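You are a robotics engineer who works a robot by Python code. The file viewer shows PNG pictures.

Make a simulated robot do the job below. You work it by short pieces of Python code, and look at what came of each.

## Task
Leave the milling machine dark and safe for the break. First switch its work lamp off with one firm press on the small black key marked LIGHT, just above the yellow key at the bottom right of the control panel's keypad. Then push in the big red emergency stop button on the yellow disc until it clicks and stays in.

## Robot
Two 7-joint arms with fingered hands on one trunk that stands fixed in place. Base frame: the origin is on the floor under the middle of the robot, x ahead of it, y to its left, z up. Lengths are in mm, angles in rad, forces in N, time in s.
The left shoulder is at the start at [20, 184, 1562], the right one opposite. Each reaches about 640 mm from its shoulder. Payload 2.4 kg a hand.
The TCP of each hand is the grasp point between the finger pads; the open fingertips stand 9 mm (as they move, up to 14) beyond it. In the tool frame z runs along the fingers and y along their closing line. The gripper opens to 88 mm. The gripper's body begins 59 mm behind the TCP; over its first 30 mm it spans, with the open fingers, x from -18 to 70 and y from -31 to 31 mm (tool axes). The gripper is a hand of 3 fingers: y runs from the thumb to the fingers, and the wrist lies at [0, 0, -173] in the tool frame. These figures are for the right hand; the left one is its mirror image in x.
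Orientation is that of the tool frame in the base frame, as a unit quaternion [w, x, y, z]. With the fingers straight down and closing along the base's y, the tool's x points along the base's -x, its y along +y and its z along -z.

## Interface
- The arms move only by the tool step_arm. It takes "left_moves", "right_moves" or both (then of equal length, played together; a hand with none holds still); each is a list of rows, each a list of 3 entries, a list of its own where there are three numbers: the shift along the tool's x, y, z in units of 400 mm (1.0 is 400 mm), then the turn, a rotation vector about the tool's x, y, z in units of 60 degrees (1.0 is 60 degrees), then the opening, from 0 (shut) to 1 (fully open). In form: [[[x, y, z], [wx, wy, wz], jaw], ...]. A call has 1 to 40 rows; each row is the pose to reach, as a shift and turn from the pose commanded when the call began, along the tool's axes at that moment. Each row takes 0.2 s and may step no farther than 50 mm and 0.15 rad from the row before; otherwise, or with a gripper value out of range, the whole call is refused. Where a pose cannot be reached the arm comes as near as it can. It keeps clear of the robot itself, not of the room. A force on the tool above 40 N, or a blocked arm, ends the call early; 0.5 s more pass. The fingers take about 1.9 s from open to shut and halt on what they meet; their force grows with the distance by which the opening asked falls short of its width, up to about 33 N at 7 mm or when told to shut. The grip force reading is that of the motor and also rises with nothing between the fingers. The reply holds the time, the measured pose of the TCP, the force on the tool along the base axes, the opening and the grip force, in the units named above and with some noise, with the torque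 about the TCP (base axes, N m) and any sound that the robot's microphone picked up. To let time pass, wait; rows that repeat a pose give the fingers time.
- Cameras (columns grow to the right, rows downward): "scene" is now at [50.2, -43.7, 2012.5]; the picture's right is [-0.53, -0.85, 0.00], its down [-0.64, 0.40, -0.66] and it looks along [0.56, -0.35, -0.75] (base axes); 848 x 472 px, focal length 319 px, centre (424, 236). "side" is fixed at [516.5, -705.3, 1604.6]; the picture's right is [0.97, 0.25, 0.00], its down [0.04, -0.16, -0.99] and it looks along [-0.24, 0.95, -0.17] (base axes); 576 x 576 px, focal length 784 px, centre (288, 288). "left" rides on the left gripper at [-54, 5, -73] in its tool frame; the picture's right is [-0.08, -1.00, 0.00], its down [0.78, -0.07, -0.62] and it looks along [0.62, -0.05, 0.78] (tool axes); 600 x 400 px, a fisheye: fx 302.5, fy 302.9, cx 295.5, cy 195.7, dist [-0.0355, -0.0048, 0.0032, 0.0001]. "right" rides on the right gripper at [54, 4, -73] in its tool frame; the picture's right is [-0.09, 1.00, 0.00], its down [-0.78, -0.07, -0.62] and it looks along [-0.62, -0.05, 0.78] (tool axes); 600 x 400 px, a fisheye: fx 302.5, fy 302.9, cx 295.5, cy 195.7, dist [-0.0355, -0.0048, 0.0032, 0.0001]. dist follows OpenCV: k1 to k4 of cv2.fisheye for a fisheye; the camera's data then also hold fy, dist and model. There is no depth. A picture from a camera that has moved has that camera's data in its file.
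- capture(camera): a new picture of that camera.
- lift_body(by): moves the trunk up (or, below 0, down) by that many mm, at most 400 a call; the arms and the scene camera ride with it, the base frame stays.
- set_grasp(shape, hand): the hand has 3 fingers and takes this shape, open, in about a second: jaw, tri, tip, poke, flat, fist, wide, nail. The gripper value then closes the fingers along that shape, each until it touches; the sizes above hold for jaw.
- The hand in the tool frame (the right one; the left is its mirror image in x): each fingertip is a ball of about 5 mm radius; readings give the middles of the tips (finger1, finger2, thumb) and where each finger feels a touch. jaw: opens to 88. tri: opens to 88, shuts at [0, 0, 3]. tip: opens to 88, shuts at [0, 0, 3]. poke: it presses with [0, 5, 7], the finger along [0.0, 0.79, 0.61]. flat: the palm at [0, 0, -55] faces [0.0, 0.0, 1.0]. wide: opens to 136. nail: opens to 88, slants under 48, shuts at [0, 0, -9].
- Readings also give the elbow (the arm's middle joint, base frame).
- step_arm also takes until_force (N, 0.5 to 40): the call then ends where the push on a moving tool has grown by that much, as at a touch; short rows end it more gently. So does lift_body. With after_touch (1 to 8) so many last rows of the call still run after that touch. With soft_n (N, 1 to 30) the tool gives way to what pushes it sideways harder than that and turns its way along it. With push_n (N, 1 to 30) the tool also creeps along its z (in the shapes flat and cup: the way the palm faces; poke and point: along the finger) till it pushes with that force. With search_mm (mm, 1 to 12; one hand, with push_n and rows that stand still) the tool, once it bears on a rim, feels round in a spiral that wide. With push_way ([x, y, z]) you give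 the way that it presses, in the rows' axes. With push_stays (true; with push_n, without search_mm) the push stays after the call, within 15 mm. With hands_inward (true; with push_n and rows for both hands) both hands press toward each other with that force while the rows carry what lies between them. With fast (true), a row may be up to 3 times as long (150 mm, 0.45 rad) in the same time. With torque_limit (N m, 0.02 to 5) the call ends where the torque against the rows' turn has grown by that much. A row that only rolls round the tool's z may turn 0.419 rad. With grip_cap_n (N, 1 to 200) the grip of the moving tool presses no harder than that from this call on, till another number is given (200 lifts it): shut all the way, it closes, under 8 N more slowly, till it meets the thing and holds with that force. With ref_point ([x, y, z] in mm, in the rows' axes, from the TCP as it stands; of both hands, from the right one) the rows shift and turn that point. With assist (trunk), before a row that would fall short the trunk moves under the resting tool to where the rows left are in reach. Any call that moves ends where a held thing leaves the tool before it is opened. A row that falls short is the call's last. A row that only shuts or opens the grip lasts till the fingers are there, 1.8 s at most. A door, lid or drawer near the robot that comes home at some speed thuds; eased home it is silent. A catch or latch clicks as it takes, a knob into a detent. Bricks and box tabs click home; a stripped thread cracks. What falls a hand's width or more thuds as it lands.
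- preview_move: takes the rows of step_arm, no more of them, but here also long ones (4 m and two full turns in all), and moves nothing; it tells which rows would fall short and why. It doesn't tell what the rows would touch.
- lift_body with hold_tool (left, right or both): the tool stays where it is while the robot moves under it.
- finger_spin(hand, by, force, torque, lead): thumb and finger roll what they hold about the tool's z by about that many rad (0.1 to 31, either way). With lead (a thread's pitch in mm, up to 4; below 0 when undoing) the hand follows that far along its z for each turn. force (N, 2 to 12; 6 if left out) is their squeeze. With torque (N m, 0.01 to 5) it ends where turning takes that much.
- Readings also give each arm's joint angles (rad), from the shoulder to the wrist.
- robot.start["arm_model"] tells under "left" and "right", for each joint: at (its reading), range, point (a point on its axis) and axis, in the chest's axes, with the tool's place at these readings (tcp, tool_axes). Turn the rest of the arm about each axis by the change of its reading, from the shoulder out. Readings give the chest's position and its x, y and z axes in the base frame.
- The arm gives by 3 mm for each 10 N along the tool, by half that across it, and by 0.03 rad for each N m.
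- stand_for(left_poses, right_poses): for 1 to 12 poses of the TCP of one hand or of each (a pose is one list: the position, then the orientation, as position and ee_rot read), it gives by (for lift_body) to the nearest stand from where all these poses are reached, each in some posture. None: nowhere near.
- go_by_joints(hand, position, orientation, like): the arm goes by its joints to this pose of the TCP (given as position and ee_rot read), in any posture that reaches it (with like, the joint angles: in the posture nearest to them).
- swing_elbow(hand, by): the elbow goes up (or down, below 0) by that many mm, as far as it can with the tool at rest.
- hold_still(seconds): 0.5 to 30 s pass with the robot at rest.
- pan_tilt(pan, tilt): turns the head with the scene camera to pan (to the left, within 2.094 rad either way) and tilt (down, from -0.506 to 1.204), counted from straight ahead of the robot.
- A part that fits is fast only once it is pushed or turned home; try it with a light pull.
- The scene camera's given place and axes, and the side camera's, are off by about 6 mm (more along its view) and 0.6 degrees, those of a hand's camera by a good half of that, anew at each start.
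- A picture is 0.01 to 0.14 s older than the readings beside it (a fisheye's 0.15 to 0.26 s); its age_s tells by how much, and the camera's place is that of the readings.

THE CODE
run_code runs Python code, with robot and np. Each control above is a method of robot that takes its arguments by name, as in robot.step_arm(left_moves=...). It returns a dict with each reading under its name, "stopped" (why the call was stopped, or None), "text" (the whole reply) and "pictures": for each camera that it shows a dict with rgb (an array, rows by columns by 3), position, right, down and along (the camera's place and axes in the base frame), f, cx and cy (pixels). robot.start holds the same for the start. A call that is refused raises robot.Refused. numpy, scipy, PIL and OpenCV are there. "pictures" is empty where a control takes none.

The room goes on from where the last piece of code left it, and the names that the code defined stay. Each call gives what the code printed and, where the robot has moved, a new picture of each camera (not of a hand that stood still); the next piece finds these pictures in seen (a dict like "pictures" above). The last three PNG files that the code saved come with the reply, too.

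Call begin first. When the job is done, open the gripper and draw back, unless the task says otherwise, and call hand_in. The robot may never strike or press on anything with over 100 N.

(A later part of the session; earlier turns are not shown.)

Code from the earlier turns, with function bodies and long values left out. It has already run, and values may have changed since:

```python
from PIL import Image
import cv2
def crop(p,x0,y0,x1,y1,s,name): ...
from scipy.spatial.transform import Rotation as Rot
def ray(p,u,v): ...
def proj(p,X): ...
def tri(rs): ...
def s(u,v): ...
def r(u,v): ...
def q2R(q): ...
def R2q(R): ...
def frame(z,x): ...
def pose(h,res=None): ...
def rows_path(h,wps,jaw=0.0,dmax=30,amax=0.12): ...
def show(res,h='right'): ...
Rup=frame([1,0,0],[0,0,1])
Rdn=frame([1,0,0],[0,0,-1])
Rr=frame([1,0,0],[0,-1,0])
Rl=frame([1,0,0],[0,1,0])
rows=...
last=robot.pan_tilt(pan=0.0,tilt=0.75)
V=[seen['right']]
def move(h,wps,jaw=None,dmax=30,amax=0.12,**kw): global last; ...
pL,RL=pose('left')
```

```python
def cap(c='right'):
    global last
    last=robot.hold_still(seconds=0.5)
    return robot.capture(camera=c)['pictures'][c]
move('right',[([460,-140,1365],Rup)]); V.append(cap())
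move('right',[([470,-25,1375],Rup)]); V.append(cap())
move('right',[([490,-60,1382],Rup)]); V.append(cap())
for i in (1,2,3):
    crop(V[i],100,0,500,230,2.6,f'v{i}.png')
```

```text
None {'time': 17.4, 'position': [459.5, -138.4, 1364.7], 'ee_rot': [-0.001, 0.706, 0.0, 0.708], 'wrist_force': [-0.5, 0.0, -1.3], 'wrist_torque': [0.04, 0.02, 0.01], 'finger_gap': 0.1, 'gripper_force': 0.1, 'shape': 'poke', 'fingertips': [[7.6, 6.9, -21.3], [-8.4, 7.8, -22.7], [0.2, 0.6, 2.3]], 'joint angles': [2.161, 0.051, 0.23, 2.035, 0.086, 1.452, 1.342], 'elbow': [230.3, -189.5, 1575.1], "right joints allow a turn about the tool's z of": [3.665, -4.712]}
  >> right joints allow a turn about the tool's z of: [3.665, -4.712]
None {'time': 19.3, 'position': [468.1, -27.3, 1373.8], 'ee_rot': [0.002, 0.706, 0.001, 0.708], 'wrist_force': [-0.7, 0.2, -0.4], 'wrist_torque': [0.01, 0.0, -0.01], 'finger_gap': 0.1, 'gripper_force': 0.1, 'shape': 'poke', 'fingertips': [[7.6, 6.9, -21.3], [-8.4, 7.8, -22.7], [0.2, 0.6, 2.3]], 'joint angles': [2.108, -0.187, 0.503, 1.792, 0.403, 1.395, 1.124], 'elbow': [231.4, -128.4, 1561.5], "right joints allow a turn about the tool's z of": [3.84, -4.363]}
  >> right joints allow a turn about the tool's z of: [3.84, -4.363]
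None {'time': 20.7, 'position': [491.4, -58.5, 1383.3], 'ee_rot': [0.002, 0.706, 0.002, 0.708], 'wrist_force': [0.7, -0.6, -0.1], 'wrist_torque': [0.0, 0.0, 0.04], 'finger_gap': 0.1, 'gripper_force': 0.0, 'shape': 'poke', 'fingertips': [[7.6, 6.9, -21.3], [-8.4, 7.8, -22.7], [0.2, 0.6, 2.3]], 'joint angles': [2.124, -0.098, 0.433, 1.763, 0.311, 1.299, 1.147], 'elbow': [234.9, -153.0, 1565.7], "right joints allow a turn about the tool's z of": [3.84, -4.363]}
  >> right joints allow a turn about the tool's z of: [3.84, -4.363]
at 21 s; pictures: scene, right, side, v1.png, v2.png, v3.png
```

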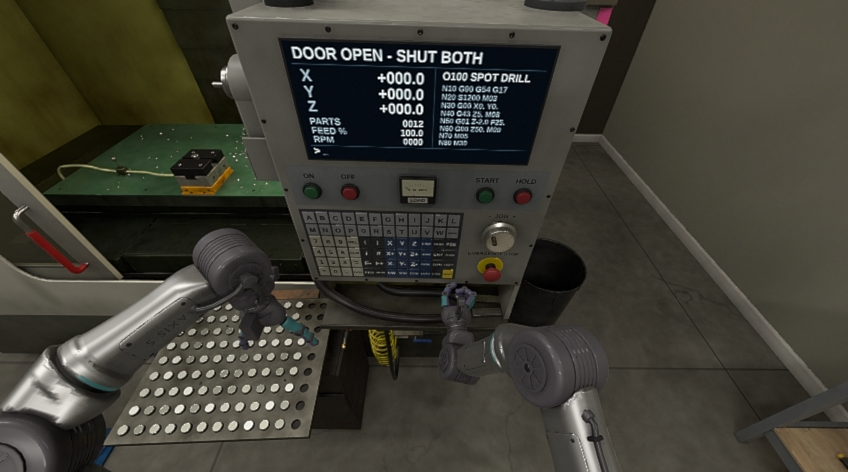

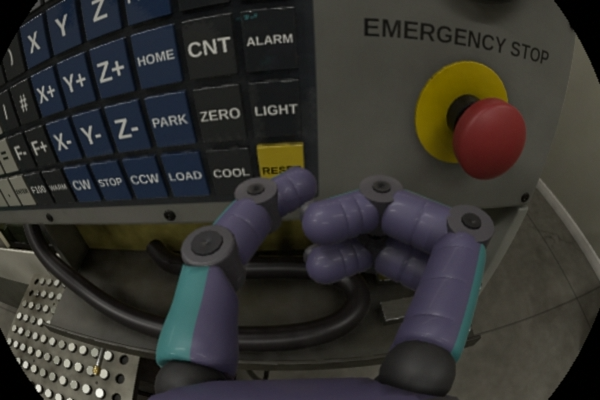

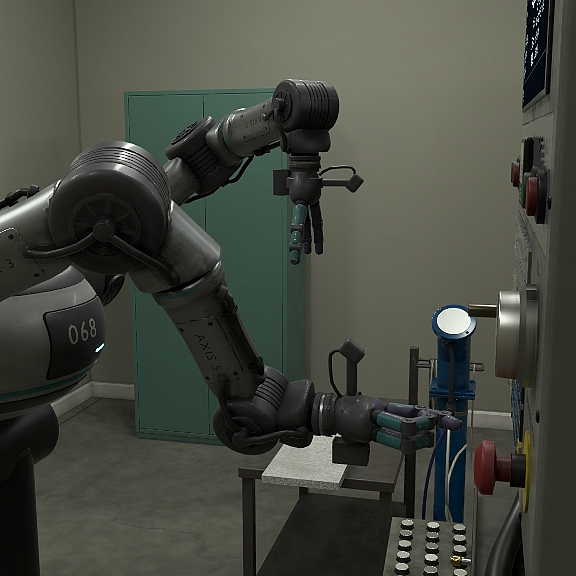

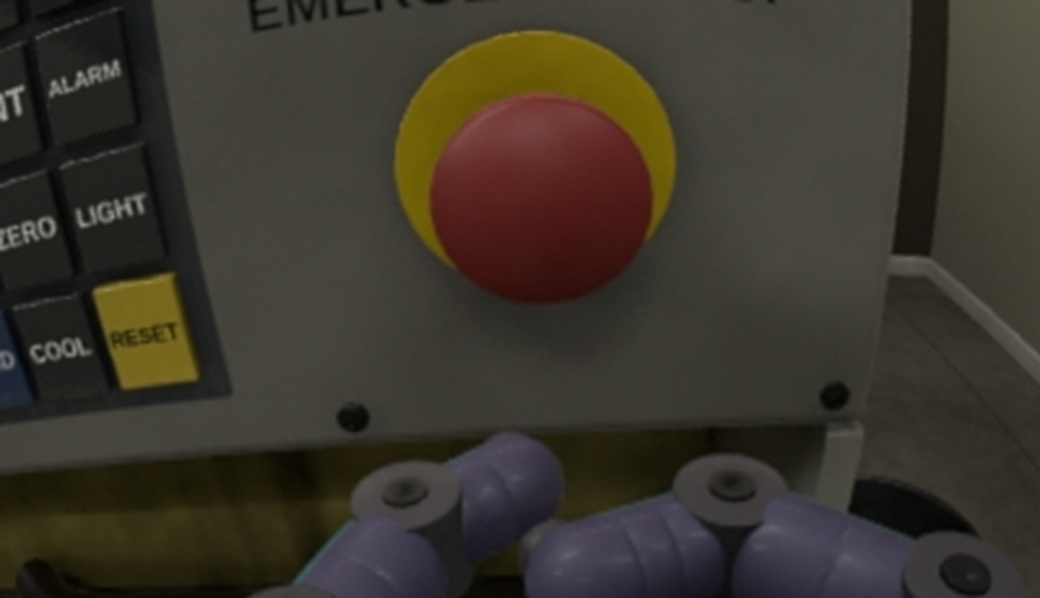

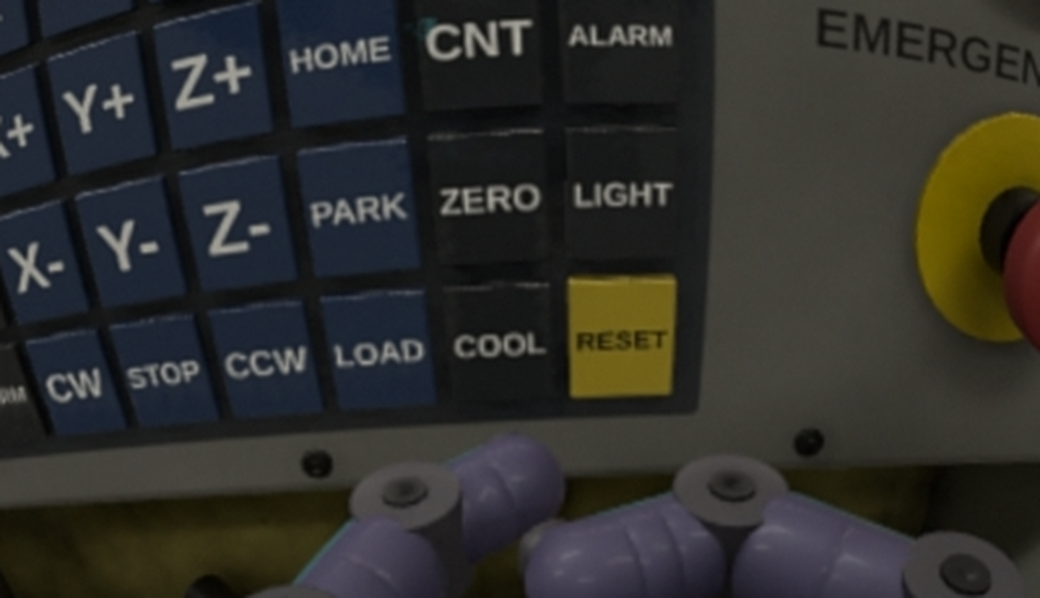

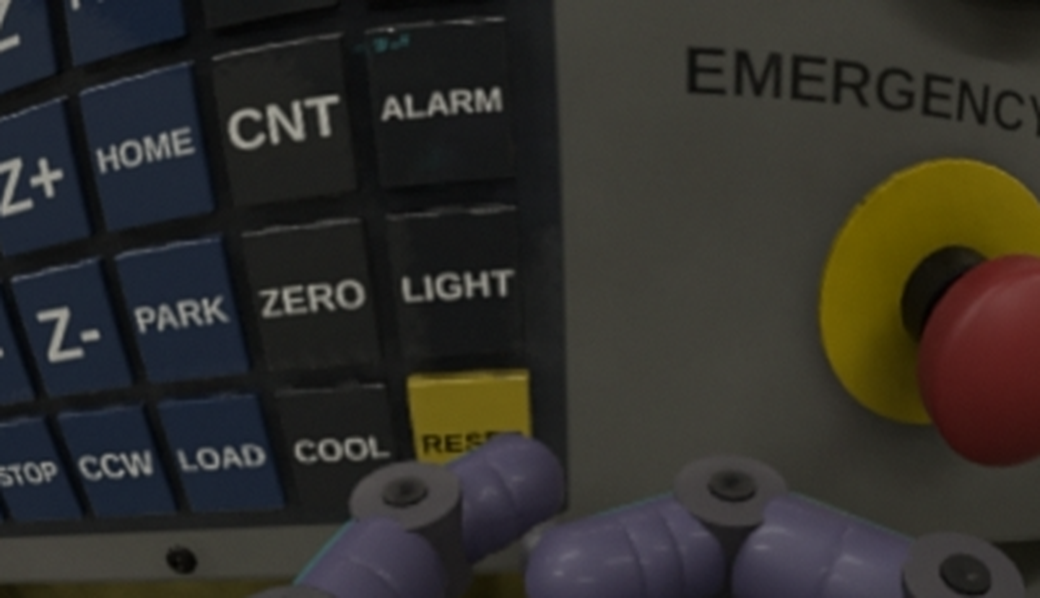

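```python
def v(i,a,b):
    if i==0: return ray(V[0],150+a/3.5-.5,b/3.5-.5)
    return ray(V[i],100+a/2.6-.5,b/2.6-.5)
F={'light':{0:(248,384),1:(111,211),2:(622,196),3:(457,286)},
 'alarm':{0:(219,217),1:(85,78),2:(621,37),3:(442,104)},
 'zero':{0:(119,400),2:(490,199),3:(313,298)},
 'cool':{0:(155,545),1:(60,350),2:(499,346),3:(341,449)},
 'reset':{0:(276,534),1:(144,336),2:(621,341)},
 'park':{2:(358,210),3:(181,315)},
 'ybr':{0:(344,587),1:(199,381),2:(673,395)},
 'cap':{0:(802,423),1:(541,198),3:((490-100+.5)*2.6,(138+.5)*2.6)},
 'disc':{0:(762,355),1:(535,162),3:(945,291)},
 'screw':{1:(352,416),2:(808,441)}}
X={}
for k,d in F.items():
    X[k],e=tri([v(i,*uv) for i,uv in d.items()]); print(k,X[k].round(1),e)
p,R=pose('right')
for t in ([0.2,0.6,2.3],[0,1,3.5],[7.6,6.9,-21.3],[-8.4,7.8,-22.7]): print(t,proj(V[3],p+R@np.array(t)))
print(R.T@(V[3]['position']-p))
im=cv2.resize(V[3]['rgb'][140:300,230:400],None,fx=6,fy=6,interpolation=cv2.INTER_CUBIC)
for t in ([0.2,0.6,2.3],[7.6,6.9,-21.3],[-8.4,7.8,-22.7]):
    P=p+R@np.array(t); u=(proj(V[3],P)-[230,140]+.5)*6; rad=5/np.linalg.norm(P-V[3]['position'])*302*6
    cv2.circle(im,(int(u[0]),int(u[1])),int(rad),(0,255,0),1); cv2.circle(im,(int(u[0]),int(u[1])),3,(0,255,0),-1)
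Image.fromarray(im).save('a.png')
print(proj(seen['side'],p+R@np.array([0.2,0.6,2.3])),proj(seen['side'],X['cap']))
crop(seen['side'],380,370,560,520,5,'b.png')
```

```text
light [ 546.1  -50.  1384.6] [1.3, 0.7, 0.2, 0.4]
alarm [ 546.2  -50.9 1417.2] [1.0, 0.5, 0.3, 0.4]
zero [ 547.9  -23.8 1384.8] [0.5, 0.2, 0.7]
cool [ 545.8  -23.1 1352.8] [1.1, 0.7, 0.2, 0.3]
reset [ 546.1  -49.2 1352.1] [1.0, 0.8, 0.3]
park [ 543.9    1.7 1386.5] [0.2, 0.2]
ybr [ 545.6  -60.8 1338.3] [1.2, 1.1, 0.2]
cap [ 522.  -145.9 1379.4] [1.2, 0.9, 0.3]
disc [ 550.4 -145.5 1380. ] [1.3, 1.0, 0.4]
screw [ 548.3  -95.9 1321.8] [0.3, 0.3]
[0.2, 0.6, 2.3] [296.08041772 175.54402914]
[0, 1, 3.5] [297.43299131 173.74946967]
[7.6, 6.9, -21.3] [321.64502811 206.45636311]
[-8.4, 7.8, -22.7] [327.12430589 256.87055511]
[ 51.77298965   4.76266238 -72.66033712]
[451.10159814 419.4746568 ] [485.03034809 466.77655492]
at 21 s; pictures: a.png, b.png
```

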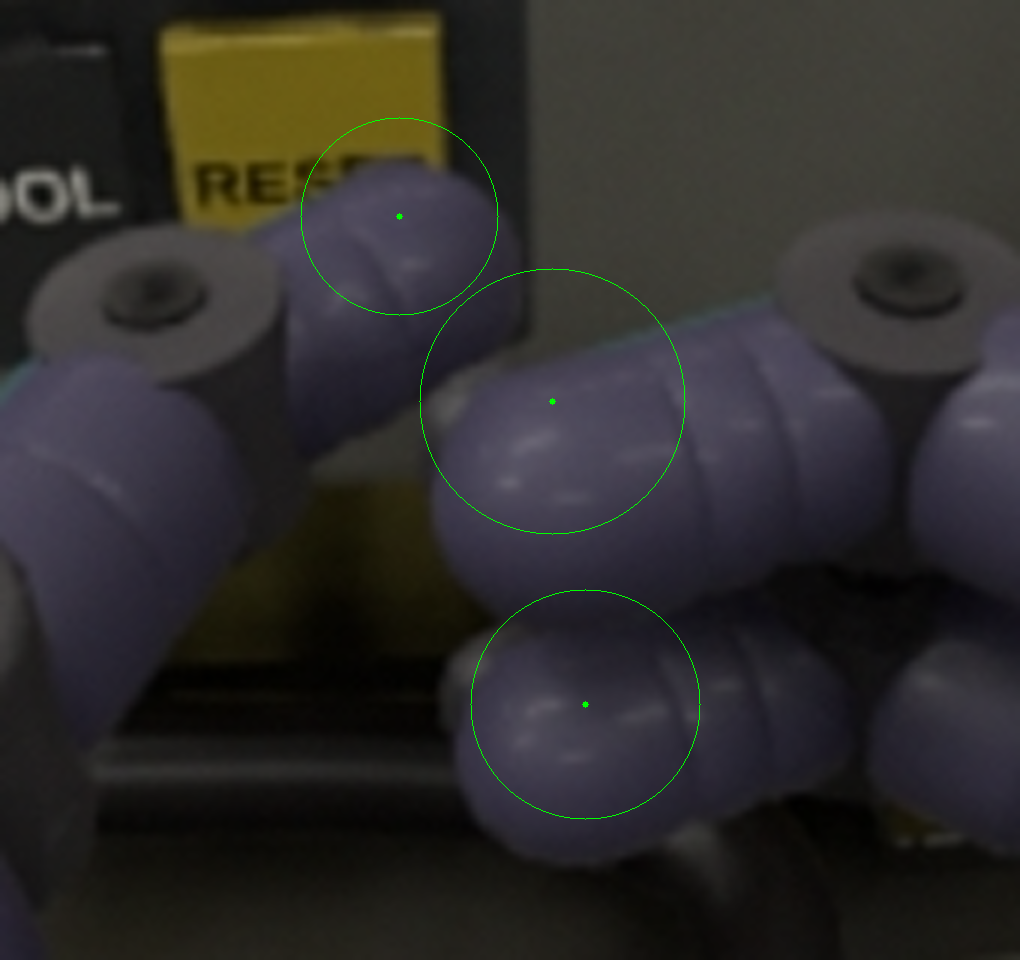

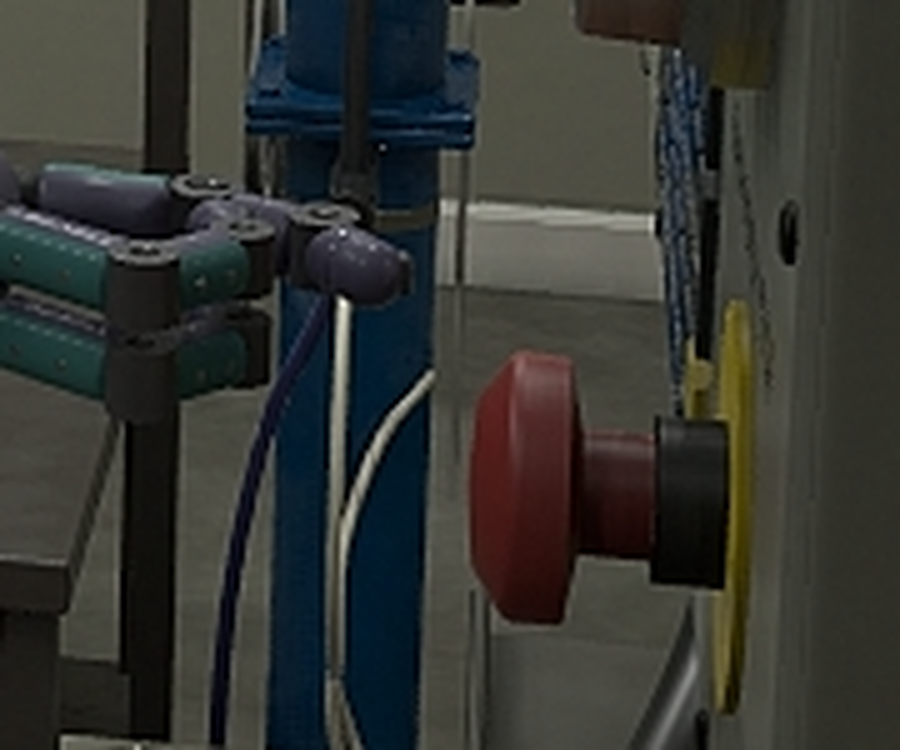

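```python
move('right',[([505,-48.5,1386.5],Rup)],dmax=10)
last=robot.hold_still(seconds=0.5)
move('right',[([525,-48.5,1386.5],Rup)],dmax=4,until_force=3)
V.append(cap()); show(last)
robot.pan_tilt(pan=0.35,tilt=0.55)
before=robot.capture(camera='scene')['pictures']['scene']
p,R=pose('right')
im=cv2.resize(V[4]['rgb'][60:260,180:420],None,fx=4,fy=4,interpolation=cv2.INTER_CUBIC)
for P,c in ((p+R@np.array([0.2,0.6,2.3]),(0,255,0)),(X['light'],(255,0,0)),(np.array([546,p[1]-1,p[2]]),(0,255,255))):
    u=(proj(V[4],P)-[180,60]+.5)*4
    cv2.circle(im,(int(u[0]),int(u[1])),4,c,-1)
Image.fromarray(im).save('a.png')
crop(robot.capture(camera='side')['pictures']['side'],380,330,560,520,5,'b.png')
```

```text
None {'time': 21.9, 'position': [505.6, -48.3, 1386.5], 'ee_rot': [-0.001, 0.706, -0.001, 0.708], 'wrist_force': [-0.5, 0.0, -0.5], 'wrist_torque': [0.06, -0.01, 0.0], 'finger_gap': 0.1, 'gripper_force': 0.0, 'shape': 'poke', 'fingertips': [[7.6, 6.9, -21.3], [-8.4, 7.8, -22.7], [0.2, 0.6, 2.3]], 'joint angles': [2.1, -0.117, 0.447, 1.665, 0.333, 1.237, 1.119], 'elbow': [236.7, -143.2, 1562.8], "right joints allow a turn about the tool's z of": [3.665, -4.363]}
  >> right joints allow a turn about the tool's z of: [3.665, -4.363]
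None {'time': 23.9, 'position': [526.1, -49.6, 1385.0], 'ee_rot': [-0.002, 0.71, 0.0, 0.705], 'wrist_force': [0.1, -0.2, 0.4], 'wrist_torque': [0.0, 0.01, -0.01], 'finger_gap': 0.1, 'gripper_force': 0.0, 'shape': 'poke', 'fingertips': [[7.6, 6.9, -21.3], [-8.4, 7.8, -22.7], [0.2, 0.6, 2.3]], 'joint angles': [2.059, -0.113, 0.435, 1.543, 0.325, 1.145, 1.093], 'elbow': [238.6, -148.2, 1553.7], "right joints allow a turn about the tool's z of": [3.665, -4.363]}
  >> right joints allow a turn about the tool's z of: [3.665, -4.363]
None {'time': 24.4, 'position': [526.1, -49.7, 1385.1], 'ee_rot': [-0.002, 0.71, -0.001, 0.704], 'wrist_force': [0.1, 0.2, -0.4], 'mean force': [0.01, 0.01, -0.34], 'wrist_torque': [0.02, 0.0, 0.02], 'finger_gap': 0.1, 'gripper_force': 0.0, 'shape': 'poke', 'fingertips': [[7.6, 6.9, -21.3], [-8.4, 7.8, -22.7], [0.2, 0.6, 2.3]], 'joint angles': [2.059, -0.113, 0.433, 1.543, 0.325, 1.145, 1.094], 'elbow': [238.6, -148.2, 1553.7]}
at 26 s; pictures: scene, right, side, a.png, b.png
```

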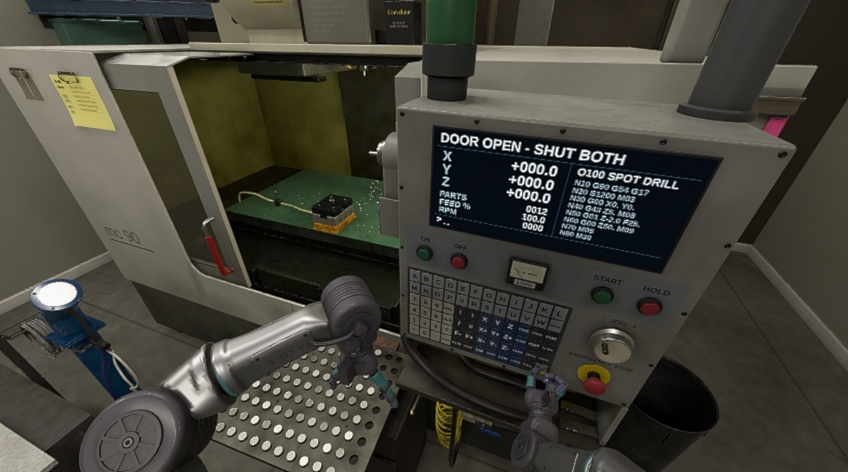

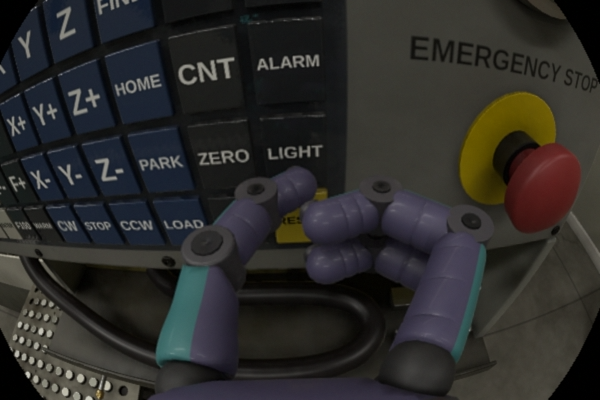

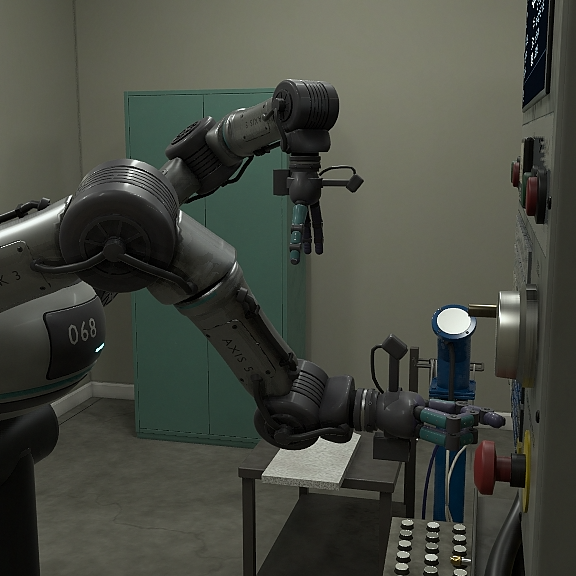

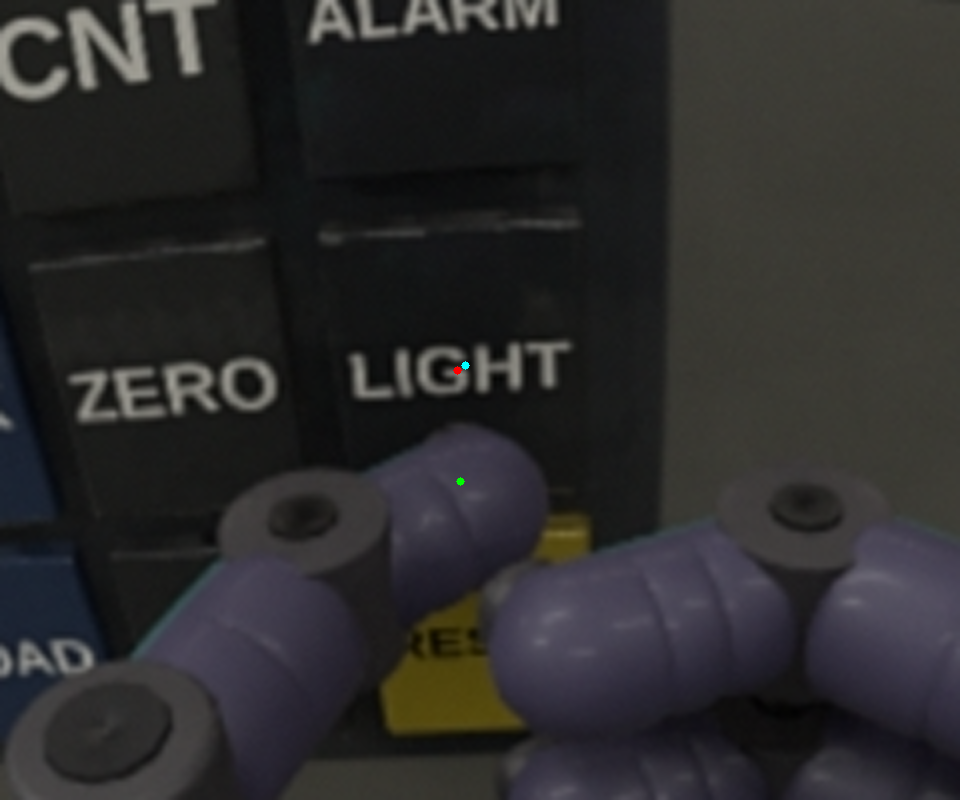

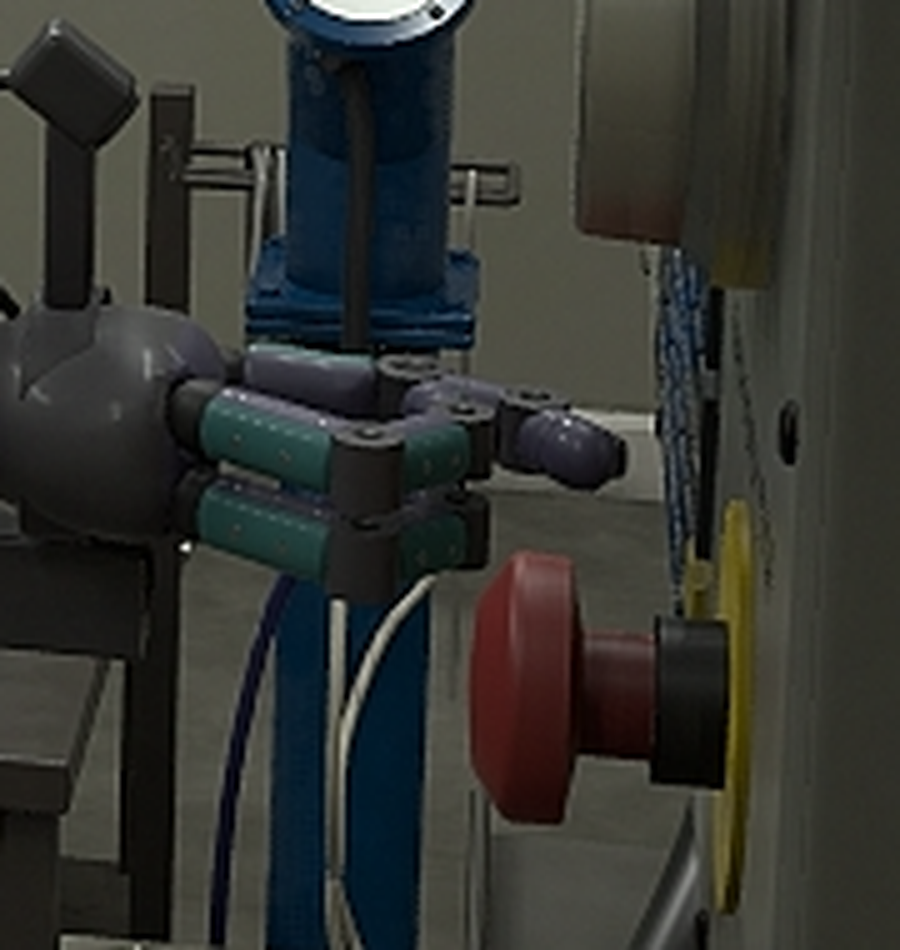

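```python
def row(x,y,z): return [[x/400,y/400,z/400],[0,0,0],0.0]
rows=[row(0.5,-0.5,2),row(1,-1,4),row(1,-1,6)]+[row(1,-1,z) for z in range(7,23)]+[row(1,-1,-3),row(1,-1,-10),row(1,-1,-20)]
last=robot.step_arm(right_moves=rows,until_force=10,after_touch=3); show(last)
print(last['text'])
last=robot.hold_still(seconds=1.0)
after=robot.capture(camera='scene')['pictures']['scene']
Image.fromarray(np.vstack([before['rgb'][40:320,100:740],after['rgb'][40:320,100:740]])).resize((1280,1120),Image.LANCZOS).save('a.png')
for nm,q in (('before',before),('after',after)): print(nm,q['rgb'][180:200,270:310].mean((0,1)),q['rgb'][100:150,270:330].mean((0,1)),q['rgb'][150:200,90:130].mean((0,1)))
```

```text
None {'time': 30.9, 'position': [499.7, -49.8, 1387.7], 'ee_rot': [-0.001, 0.709, -0.001, 0.705], 'wrist_force': [-0.8, -0.6, 0.5], 'wrist_torque': [-0.03, 0.01, -0.02], 'finger_gap': 0.1, 'gripper_force': 0.2, 'shape': 'poke', 'fingertips': [[7.6, 6.9, -21.3], [-8.4, 7.8, -22.7], [-0.1, -0.1, 3.5]], 'joint angles': [2.119, -0.105, 0.459, 1.7, 0.337, 1.246, 1.11], 'elbow': [232.6, -147.1, 1565.4], "right joints allow a turn about the tool's z of": [3.665, -4.363]}
  >> right joints allow a turn about the tool's z of: [3.665, -4.363]
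  >> a touch in row 19; it went on from row 20
  >> heard: click
time: 30.9
left_position: [300.6, 220.0, 1490.3]
left_ee_rot: [-0.001, 0.0, 1.0, 0.0]
left_wrist_force: [-0.4, -0.1, 0.0]
left_wrist_torque: [0.01, 0.01, -0.03]
left_finger_gap: 88.0
left_gripper_force: 0.1
left_shape: jaw
left_fingertips: [[-8.2, 48.6, 3.1], [8.5, 49.1, 2.2], [0.1, -50.2, 3.7]]
left_joint angles: [2.578, 0.829, 1.019, 1.679, 2.222, 1.759, -0.845]
left_elbow: [127.1, 346.0, 1607.3]
right_position: [499.7, -49.8, 1387.7]
right_ee_rot: [-0.001, 0.709, -0.001, 0.705]
right_wrist_force: [-0.8, -0.6, 0.5]
right_wrist_torque: [-0.03, 0.01, -0.02]
right_finger_gap: 0.1
right_gripper_force: 0.2
right_shape: poke
right_fingertips: [[7.6, 6.9, -21.3], [-8.4, 7.8, -22.7], [-0.1, -0.1, 3.5]]
right_joint angles: [2.119, -0.105, 0.459, 1.7, 0.337, 1.246, 1.11]
right_elbow: [232.6, -147.1, 1565.4]
right joints allow a turn about the tool's z of: [3.665, -4.363]
a touch in row 19; it went on from row 20
trunk travel left (down, up): [-676.0, 154.0]
chest position: [0.2, 0.1, 1462.0]
chest axes: [[1.0, 0.0, -0.0002], [0.0, 1.0, -0.0001], [0.0002, 0.0001, 1.0]]
head pan, tilt: [0.351, 0.552]
heard: click
before [38.94875 54.33625 33.15   ] [50.932      47.51166667 14.935     ] [129.6885 124.7115 110.372 ]
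after [27.295   40.00625 24.22875] [21.16533333 19.60766667  3.72033333] [129.725  124.8355 110.577 ]
at 32 s; pictures: scene, right, side, a.png
```

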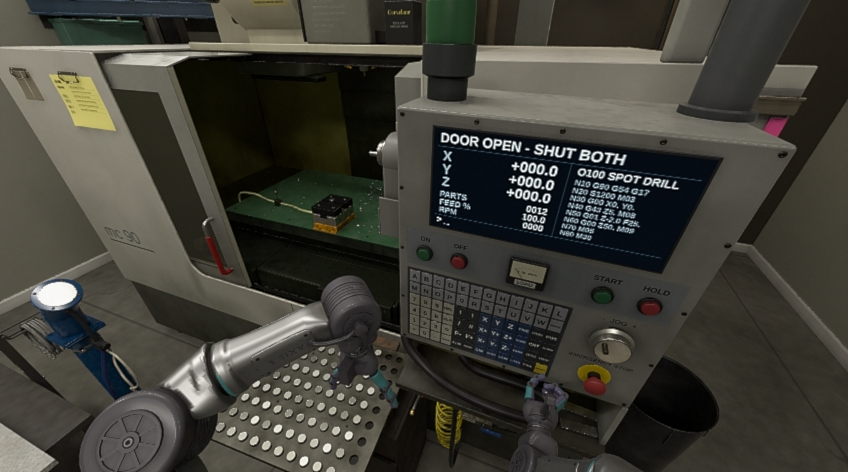

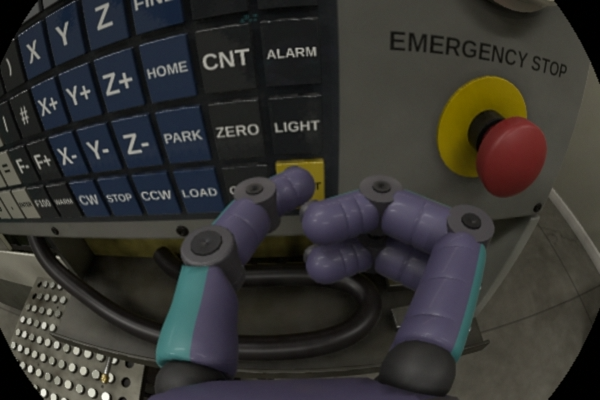

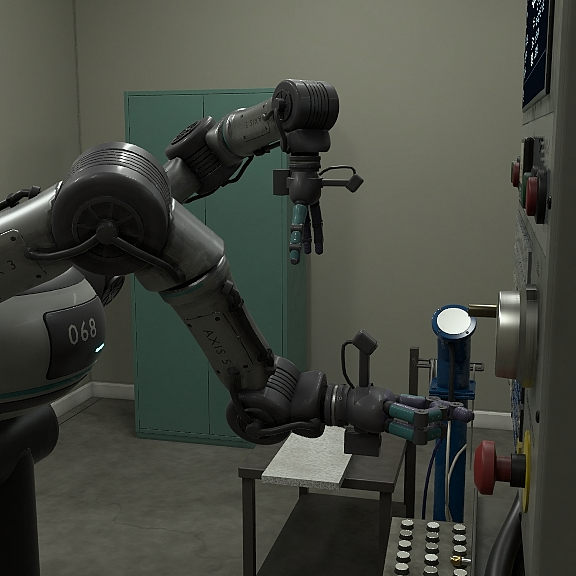

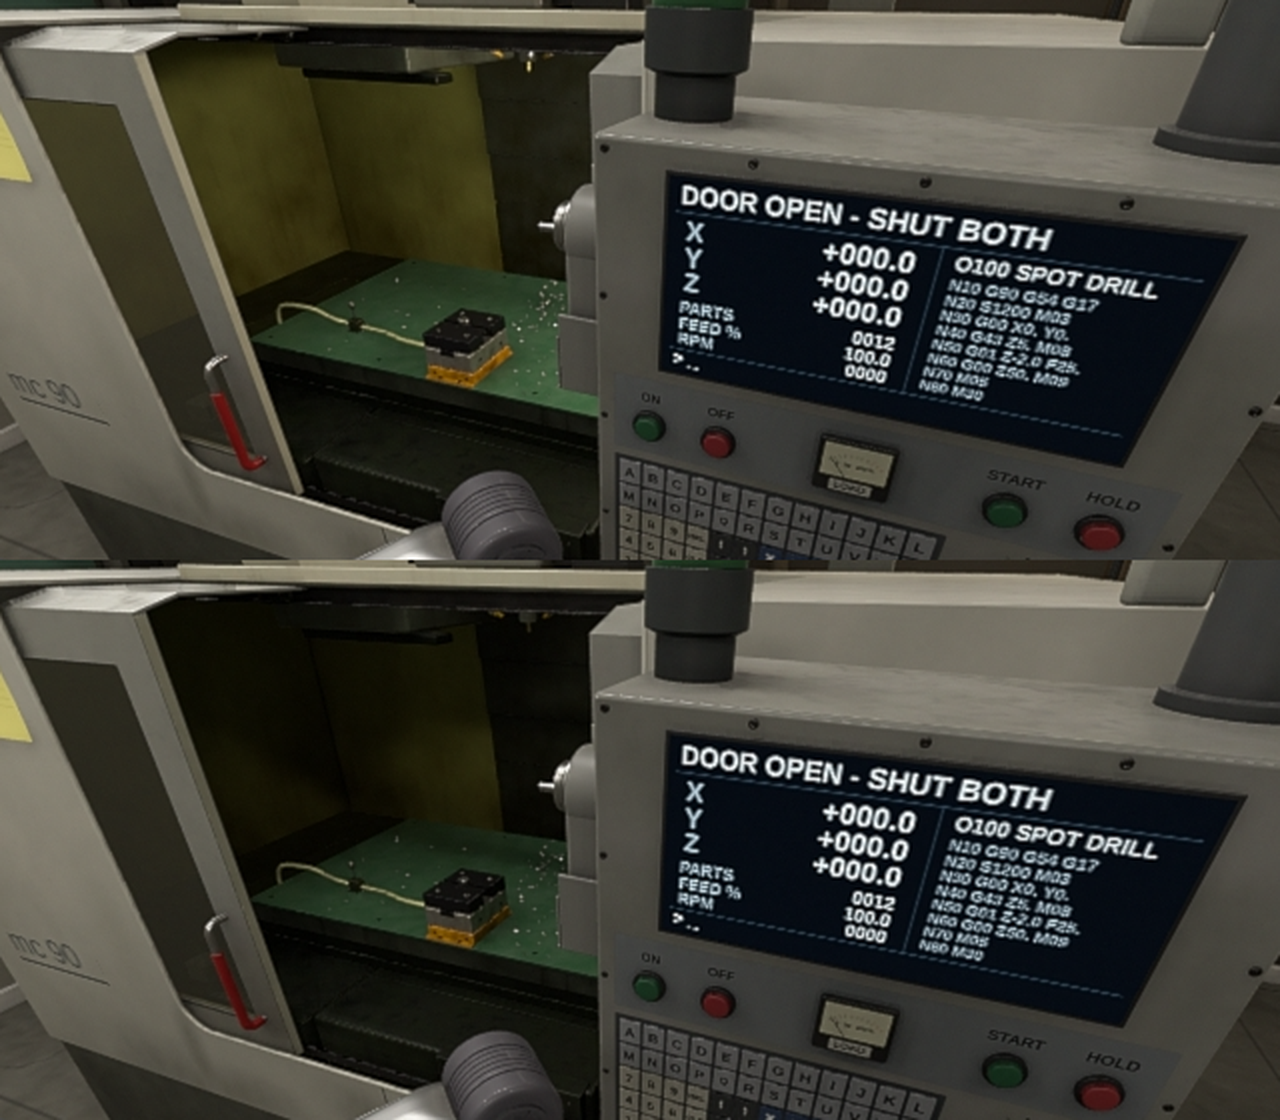

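```python
move('right',[([480,-50,1387],Rup),([480,-145.3,1381.5],Rup)],dmax=20)
last=robot.hold_still(seconds=0.5)
move('right',[([495,-145.3,1381.5],Rup)],dmax=4,until_force=3)
V.append(cap()); show(last)
p,R=pose('right')
im=cv2.resize(V[-1]['rgb'][60:260,180:420],None,fx=4,fy=4,interpolation=cv2.INTER_CUBIC)
for P,c in ((p+R@np.array([0,0,3.5]),(0,255,0)),(X['cap'],(255,255,255)),(np.array([514,p[1],p[2]]),(0,255,255))):
    u=(proj(V[-1],P)-[180,60]+.5)*4
    cv2.circle(im,(int(u[0]),int(u[1])),4,c,-1)
Image.fromarray(im).save('a.png')
side0=robot.capture(camera='side')['pictures']['side']
crop(side0,380,350,560,530,5,'b.png')
```

```text
None {'time': 33.5, 'position': [478.7, -147.5, 1380.7], 'ee_rot': [-0.004, 0.706, -0.003, 0.708], 'wrist_force': [-0.7, -0.3, -0.6], 'wrist_torque': [0.02, 0.0, 0.0], 'finger_gap': 0.1, 'gripper_force': 0.0, 'shape': 'poke', 'fingertips': [[7.6, 6.9, -21.3], [-8.4, 7.8, -22.7], [-0.1, -0.1, 3.5]], 'joint angles': [2.185, 0.141, 0.264, 1.963, 0.038, 1.339, 1.272], 'elbow': [230.5, -211.0, 1579.7], "right joints allow a turn about the tool's z of": [3.665, -4.887]}
  >> right joints allow a turn about the tool's z of: [3.665, -4.887]
None {'time': 35.4, 'position': [496.8, -143.1, 1381.2], 'ee_rot': [0.0, 0.704, 0.002, 0.71], 'wrist_force': [-0.4, 0.1, 0.2], 'wrist_torque': [0.0, -0.01, -0.05], 'finger_gap': 0.1, 'gripper_force': 0.1, 'shape': 'poke', 'fingertips': [[7.6, 6.9, -21.3], [-8.4, 7.8, -22.7], [-0.1, -0.1, 3.5]], 'joint angles': [2.166, 0.106, 0.257, 1.866, 0.058, 1.272, 1.279], 'elbow': [230.2, -201.7, 1574.7], "right joints allow a turn about the tool's z of": [3.665, -4.887]}
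  >> right joints allow a turn about the tool's z of: [3.665, -4.887]
None {'time': 35.9, 'position': [496.7, -143.2, 1381.0], 'ee_rot': [0.001, 0.705, 0.001, 0.709], 'wrist_force': [0.0, -0.6, 0.0], 'mean force': [0.26, 0.14, 0.05], 'wrist_torque': [-0.03, 0.0, -0.01], 'finger_gap': 0.1, 'gripper_force': 0.1, 'shape': 'poke', 'fingertips': [[7.6, 6.9, -21.3], [-8.4, 7.8, -22.7], [-0.1, -0.1, 3.5]], 'joint angles': [2.166, 0.106, 0.257, 1.868, 0.058, 1.272, 1.279], 'elbow': [230.2, -201.7, 1574.7]}
at 36 s; pictures: scene, right, side, a.png, b.png
```

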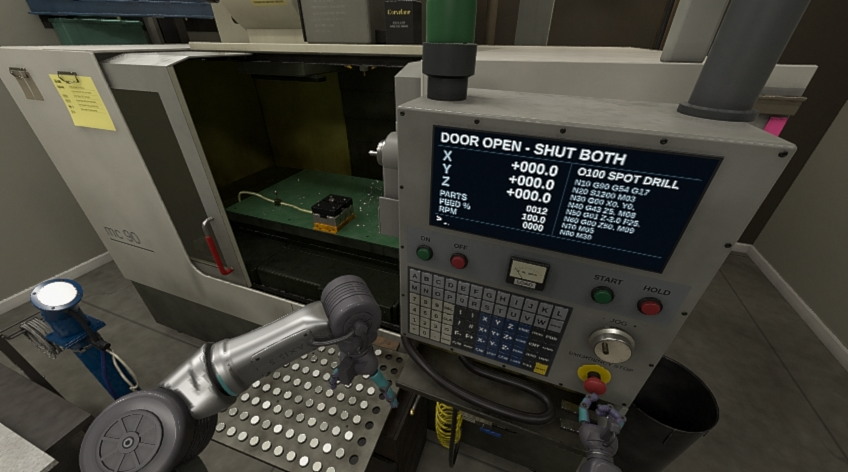

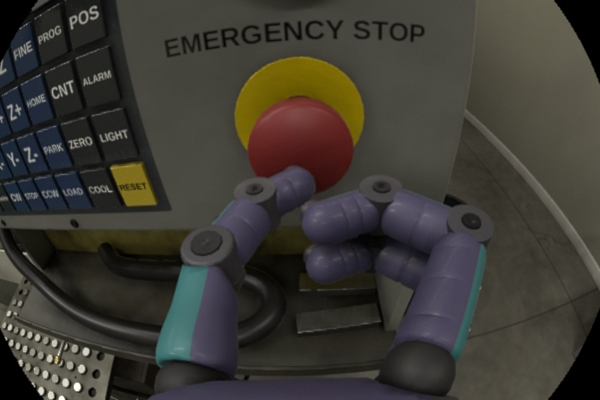

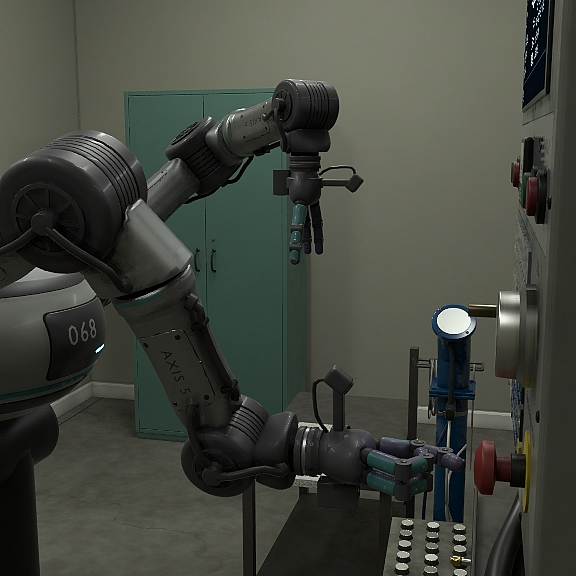

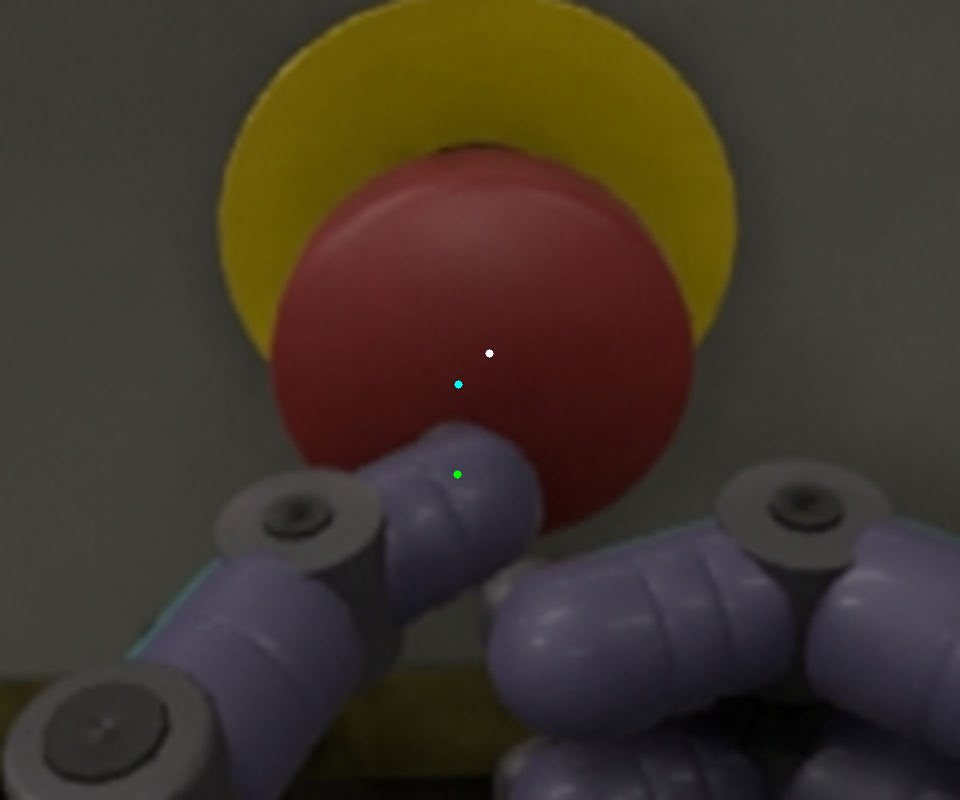

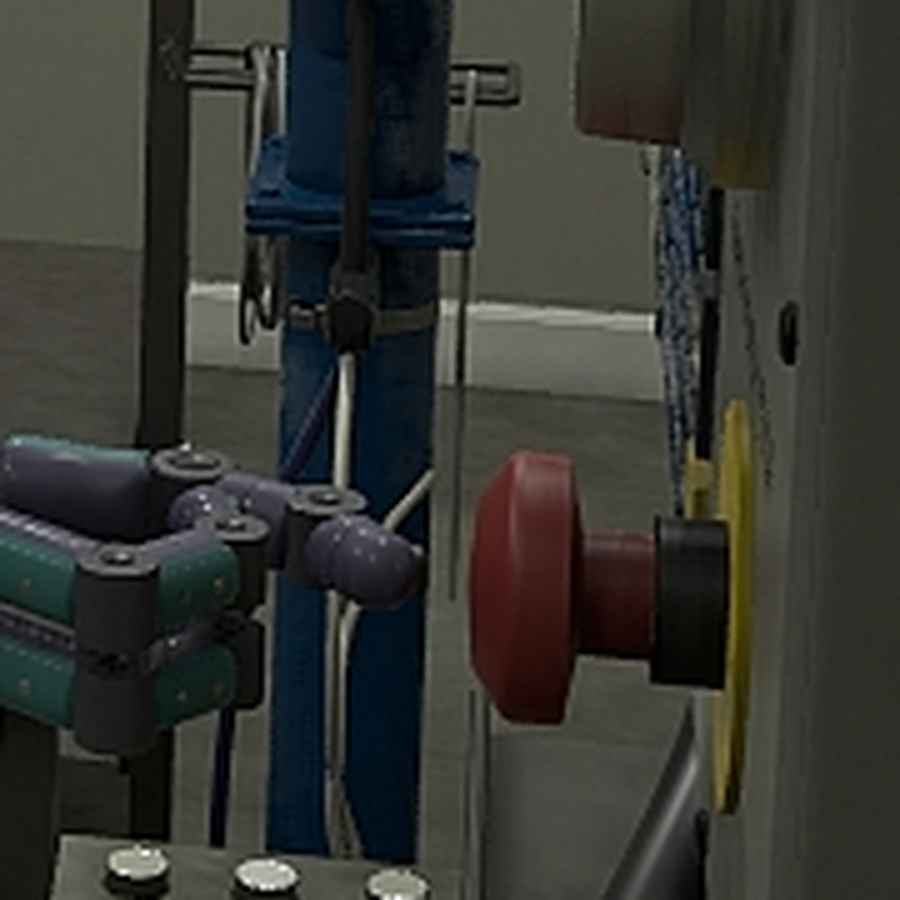

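```python
rows=[row(-0.5,1,1),row(-1,2,2),row(-1,2,4)]+[row(-1,2,z) for z in range(5,27)]
last=robot.step_arm(right_moves=rows,until_force=25); show(last)
crop(robot.capture(camera='side')['pictures']['side'],380,350,560,530,5,'b.png')
```

```text
None {'time': 41.2, 'position': [513.3, -142.3, 1379.6], 'ee_rot': [0.0, 0.707, 0.001, 0.708], 'wrist_force': [-19.7, 3.8, -0.6], 'wrist_torque': [0.0, 0.03, -0.04], 'finger_gap': 0.1, 'gripper_force': 0.1, 'shape': 'poke', 'fingertips': [[7.6, 6.9, -21.3], [-8.4, 7.8, -22.7], [0.1, 2.3, 2.1]], 'touch': [None, None, [0.3, 5.1, 7.6]], 'joint angles': [2.122, 0.101, 0.262, 1.745, 0.056, 1.187, 1.274], 'elbow': [236.4, -201.9, 1564.9], "right joints allow a turn about the tool's z of": [3.665, -4.887]}
  >> right joints allow a turn about the tool's z of: [3.665, -4.887]
  >> heard: click
at 41 s; pictures: scene, right, left, side, b.png
```

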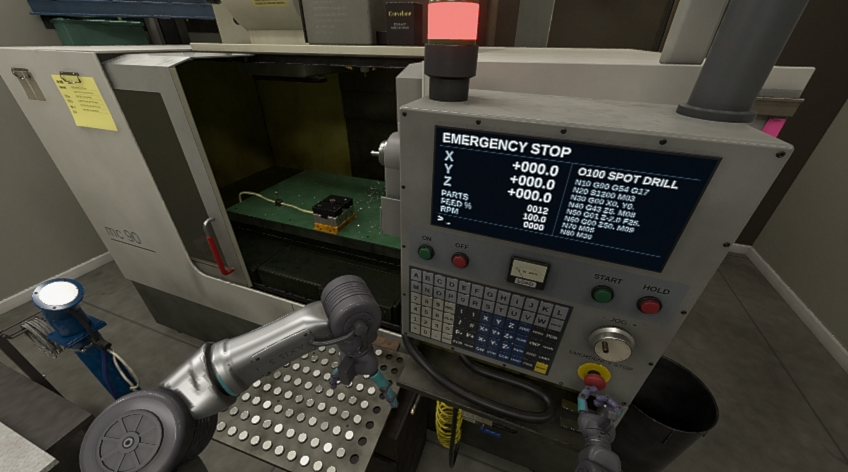

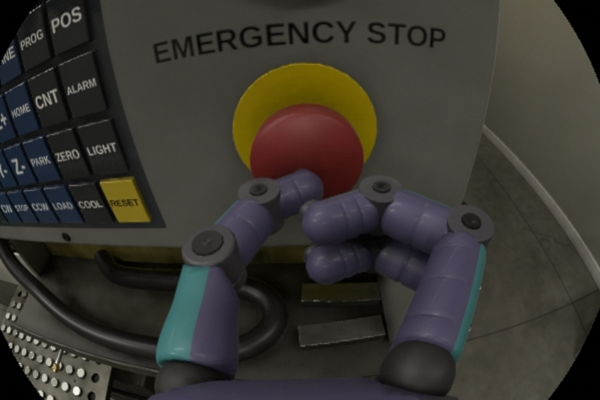

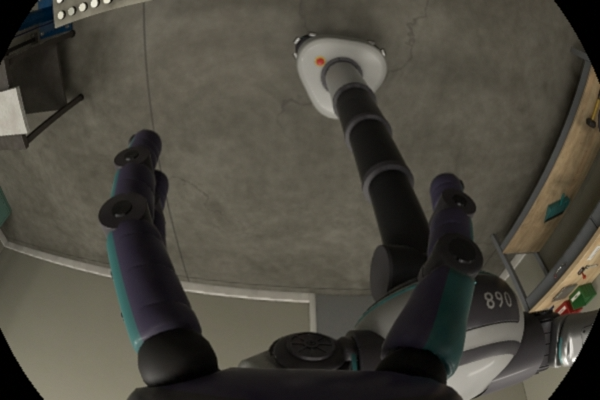

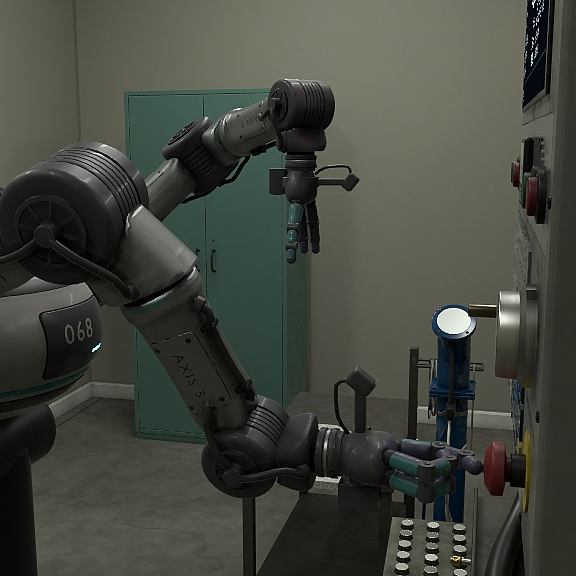

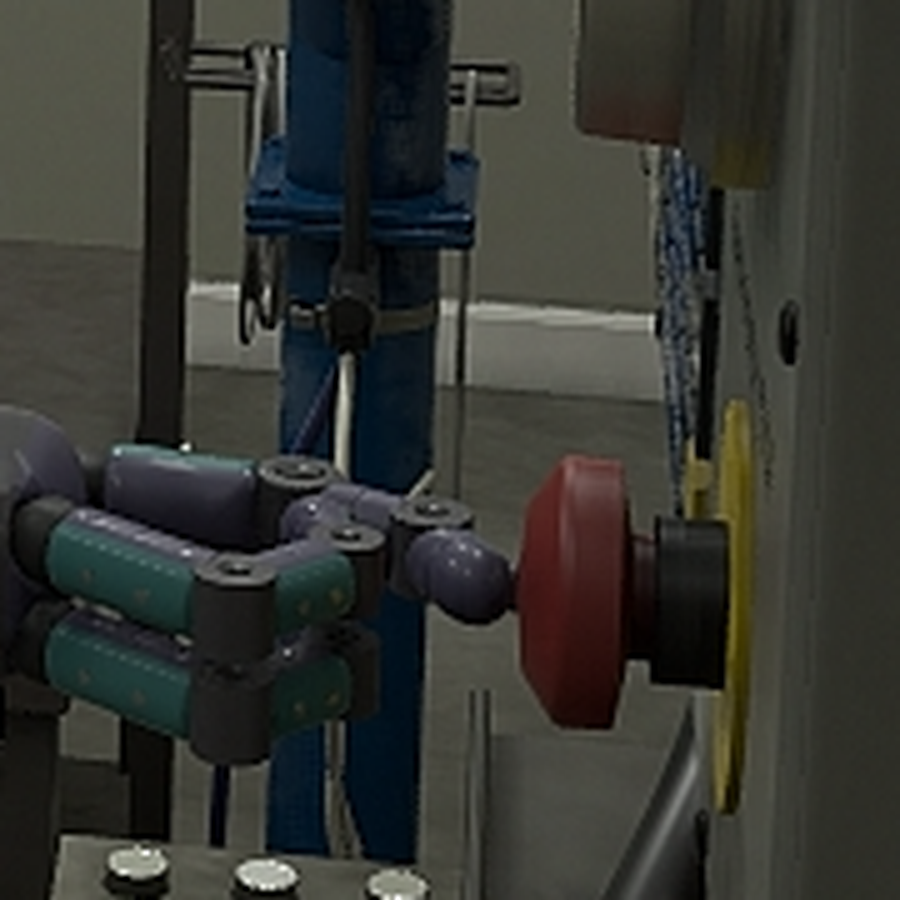

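```python
last=robot.step_arm(right_moves=[row(0,0,-z) for z in (5,12,25,45,70,90)]); show(last)
last=robot.set_grasp(shape='jaw',hand='right')
last=robot.hold_still(seconds=4); show(last)
side1=robot.capture(camera='side')['pictures']['side']
Image.fromarray(np.hstack([side0['rgb'][420:520,450:550],side1['rgb'][420:520,450:550]])).resize((1200,600),Image.LANCZOS).save('b.png')
q=robot.capture(camera='scene')['pictures']['scene']
print(q['rgb'][180:200,270:310].mean((0,1)),q['rgb'][100:150,270:330].mean((0,1)),q['rgb'][150:200,90:130].mean((0,1)))
```

```text
None {'time': 42.9, 'position': [432.1, -146.4, 1382.3], 'ee_rot': [0.001, 0.705, 0.0, 0.709], 'wrist_force': [-0.7, 0.7, 0.9], 'wrist_torque': [0.0, -0.02, -0.02], 'finger_gap': 0.1, 'gripper_force': 0.0, 'shape': 'poke', 'fingertips': [[7.6, 6.9, -21.3], [-8.4, 7.8, -22.7], [-0.3, 0.1, 3.0]], 'joint angles': [2.248, 0.145, 0.265, 2.21, 0.054, 1.527, 1.271], 'elbow': [219.3, -212.2, 1591.3], "right joints allow a turn about the tool's z of": [3.665, -4.712]}
  >> right joints allow a turn about the tool's z of: [3.665, -4.712]
None {'time': 47.8, 'position': [432.2, -146.8, 1382.1], 'ee_rot': [0.001, 0.706, 0.0, 0.709], 'wrist_force': [-0.8, -0.1, -0.7], 'mean force': [-0.05, 0.01, -0.07], 'wrist_torque': [-0.02, -0.02, 0.0], 'finger_gap': 87.5, 'gripper_force': 0.0, 'shape': 'jaw', 'fingertips': [[8.5, 49.2, 3.6], [-7.8, 48.2, 4.0], [-0.5, -49.5, 3.5]], 'joint angles': [2.248, 0.147, 0.264, 2.211, 0.052, 1.527, 1.271], 'elbow': [219.3, -212.2, 1591.3]}
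[27.63125 40.12125 24.28125] [21.655      19.681       3.78666667] [129.709 124.854 110.489]
at 48 s; pictures: scene, right, left, side, b.png
```

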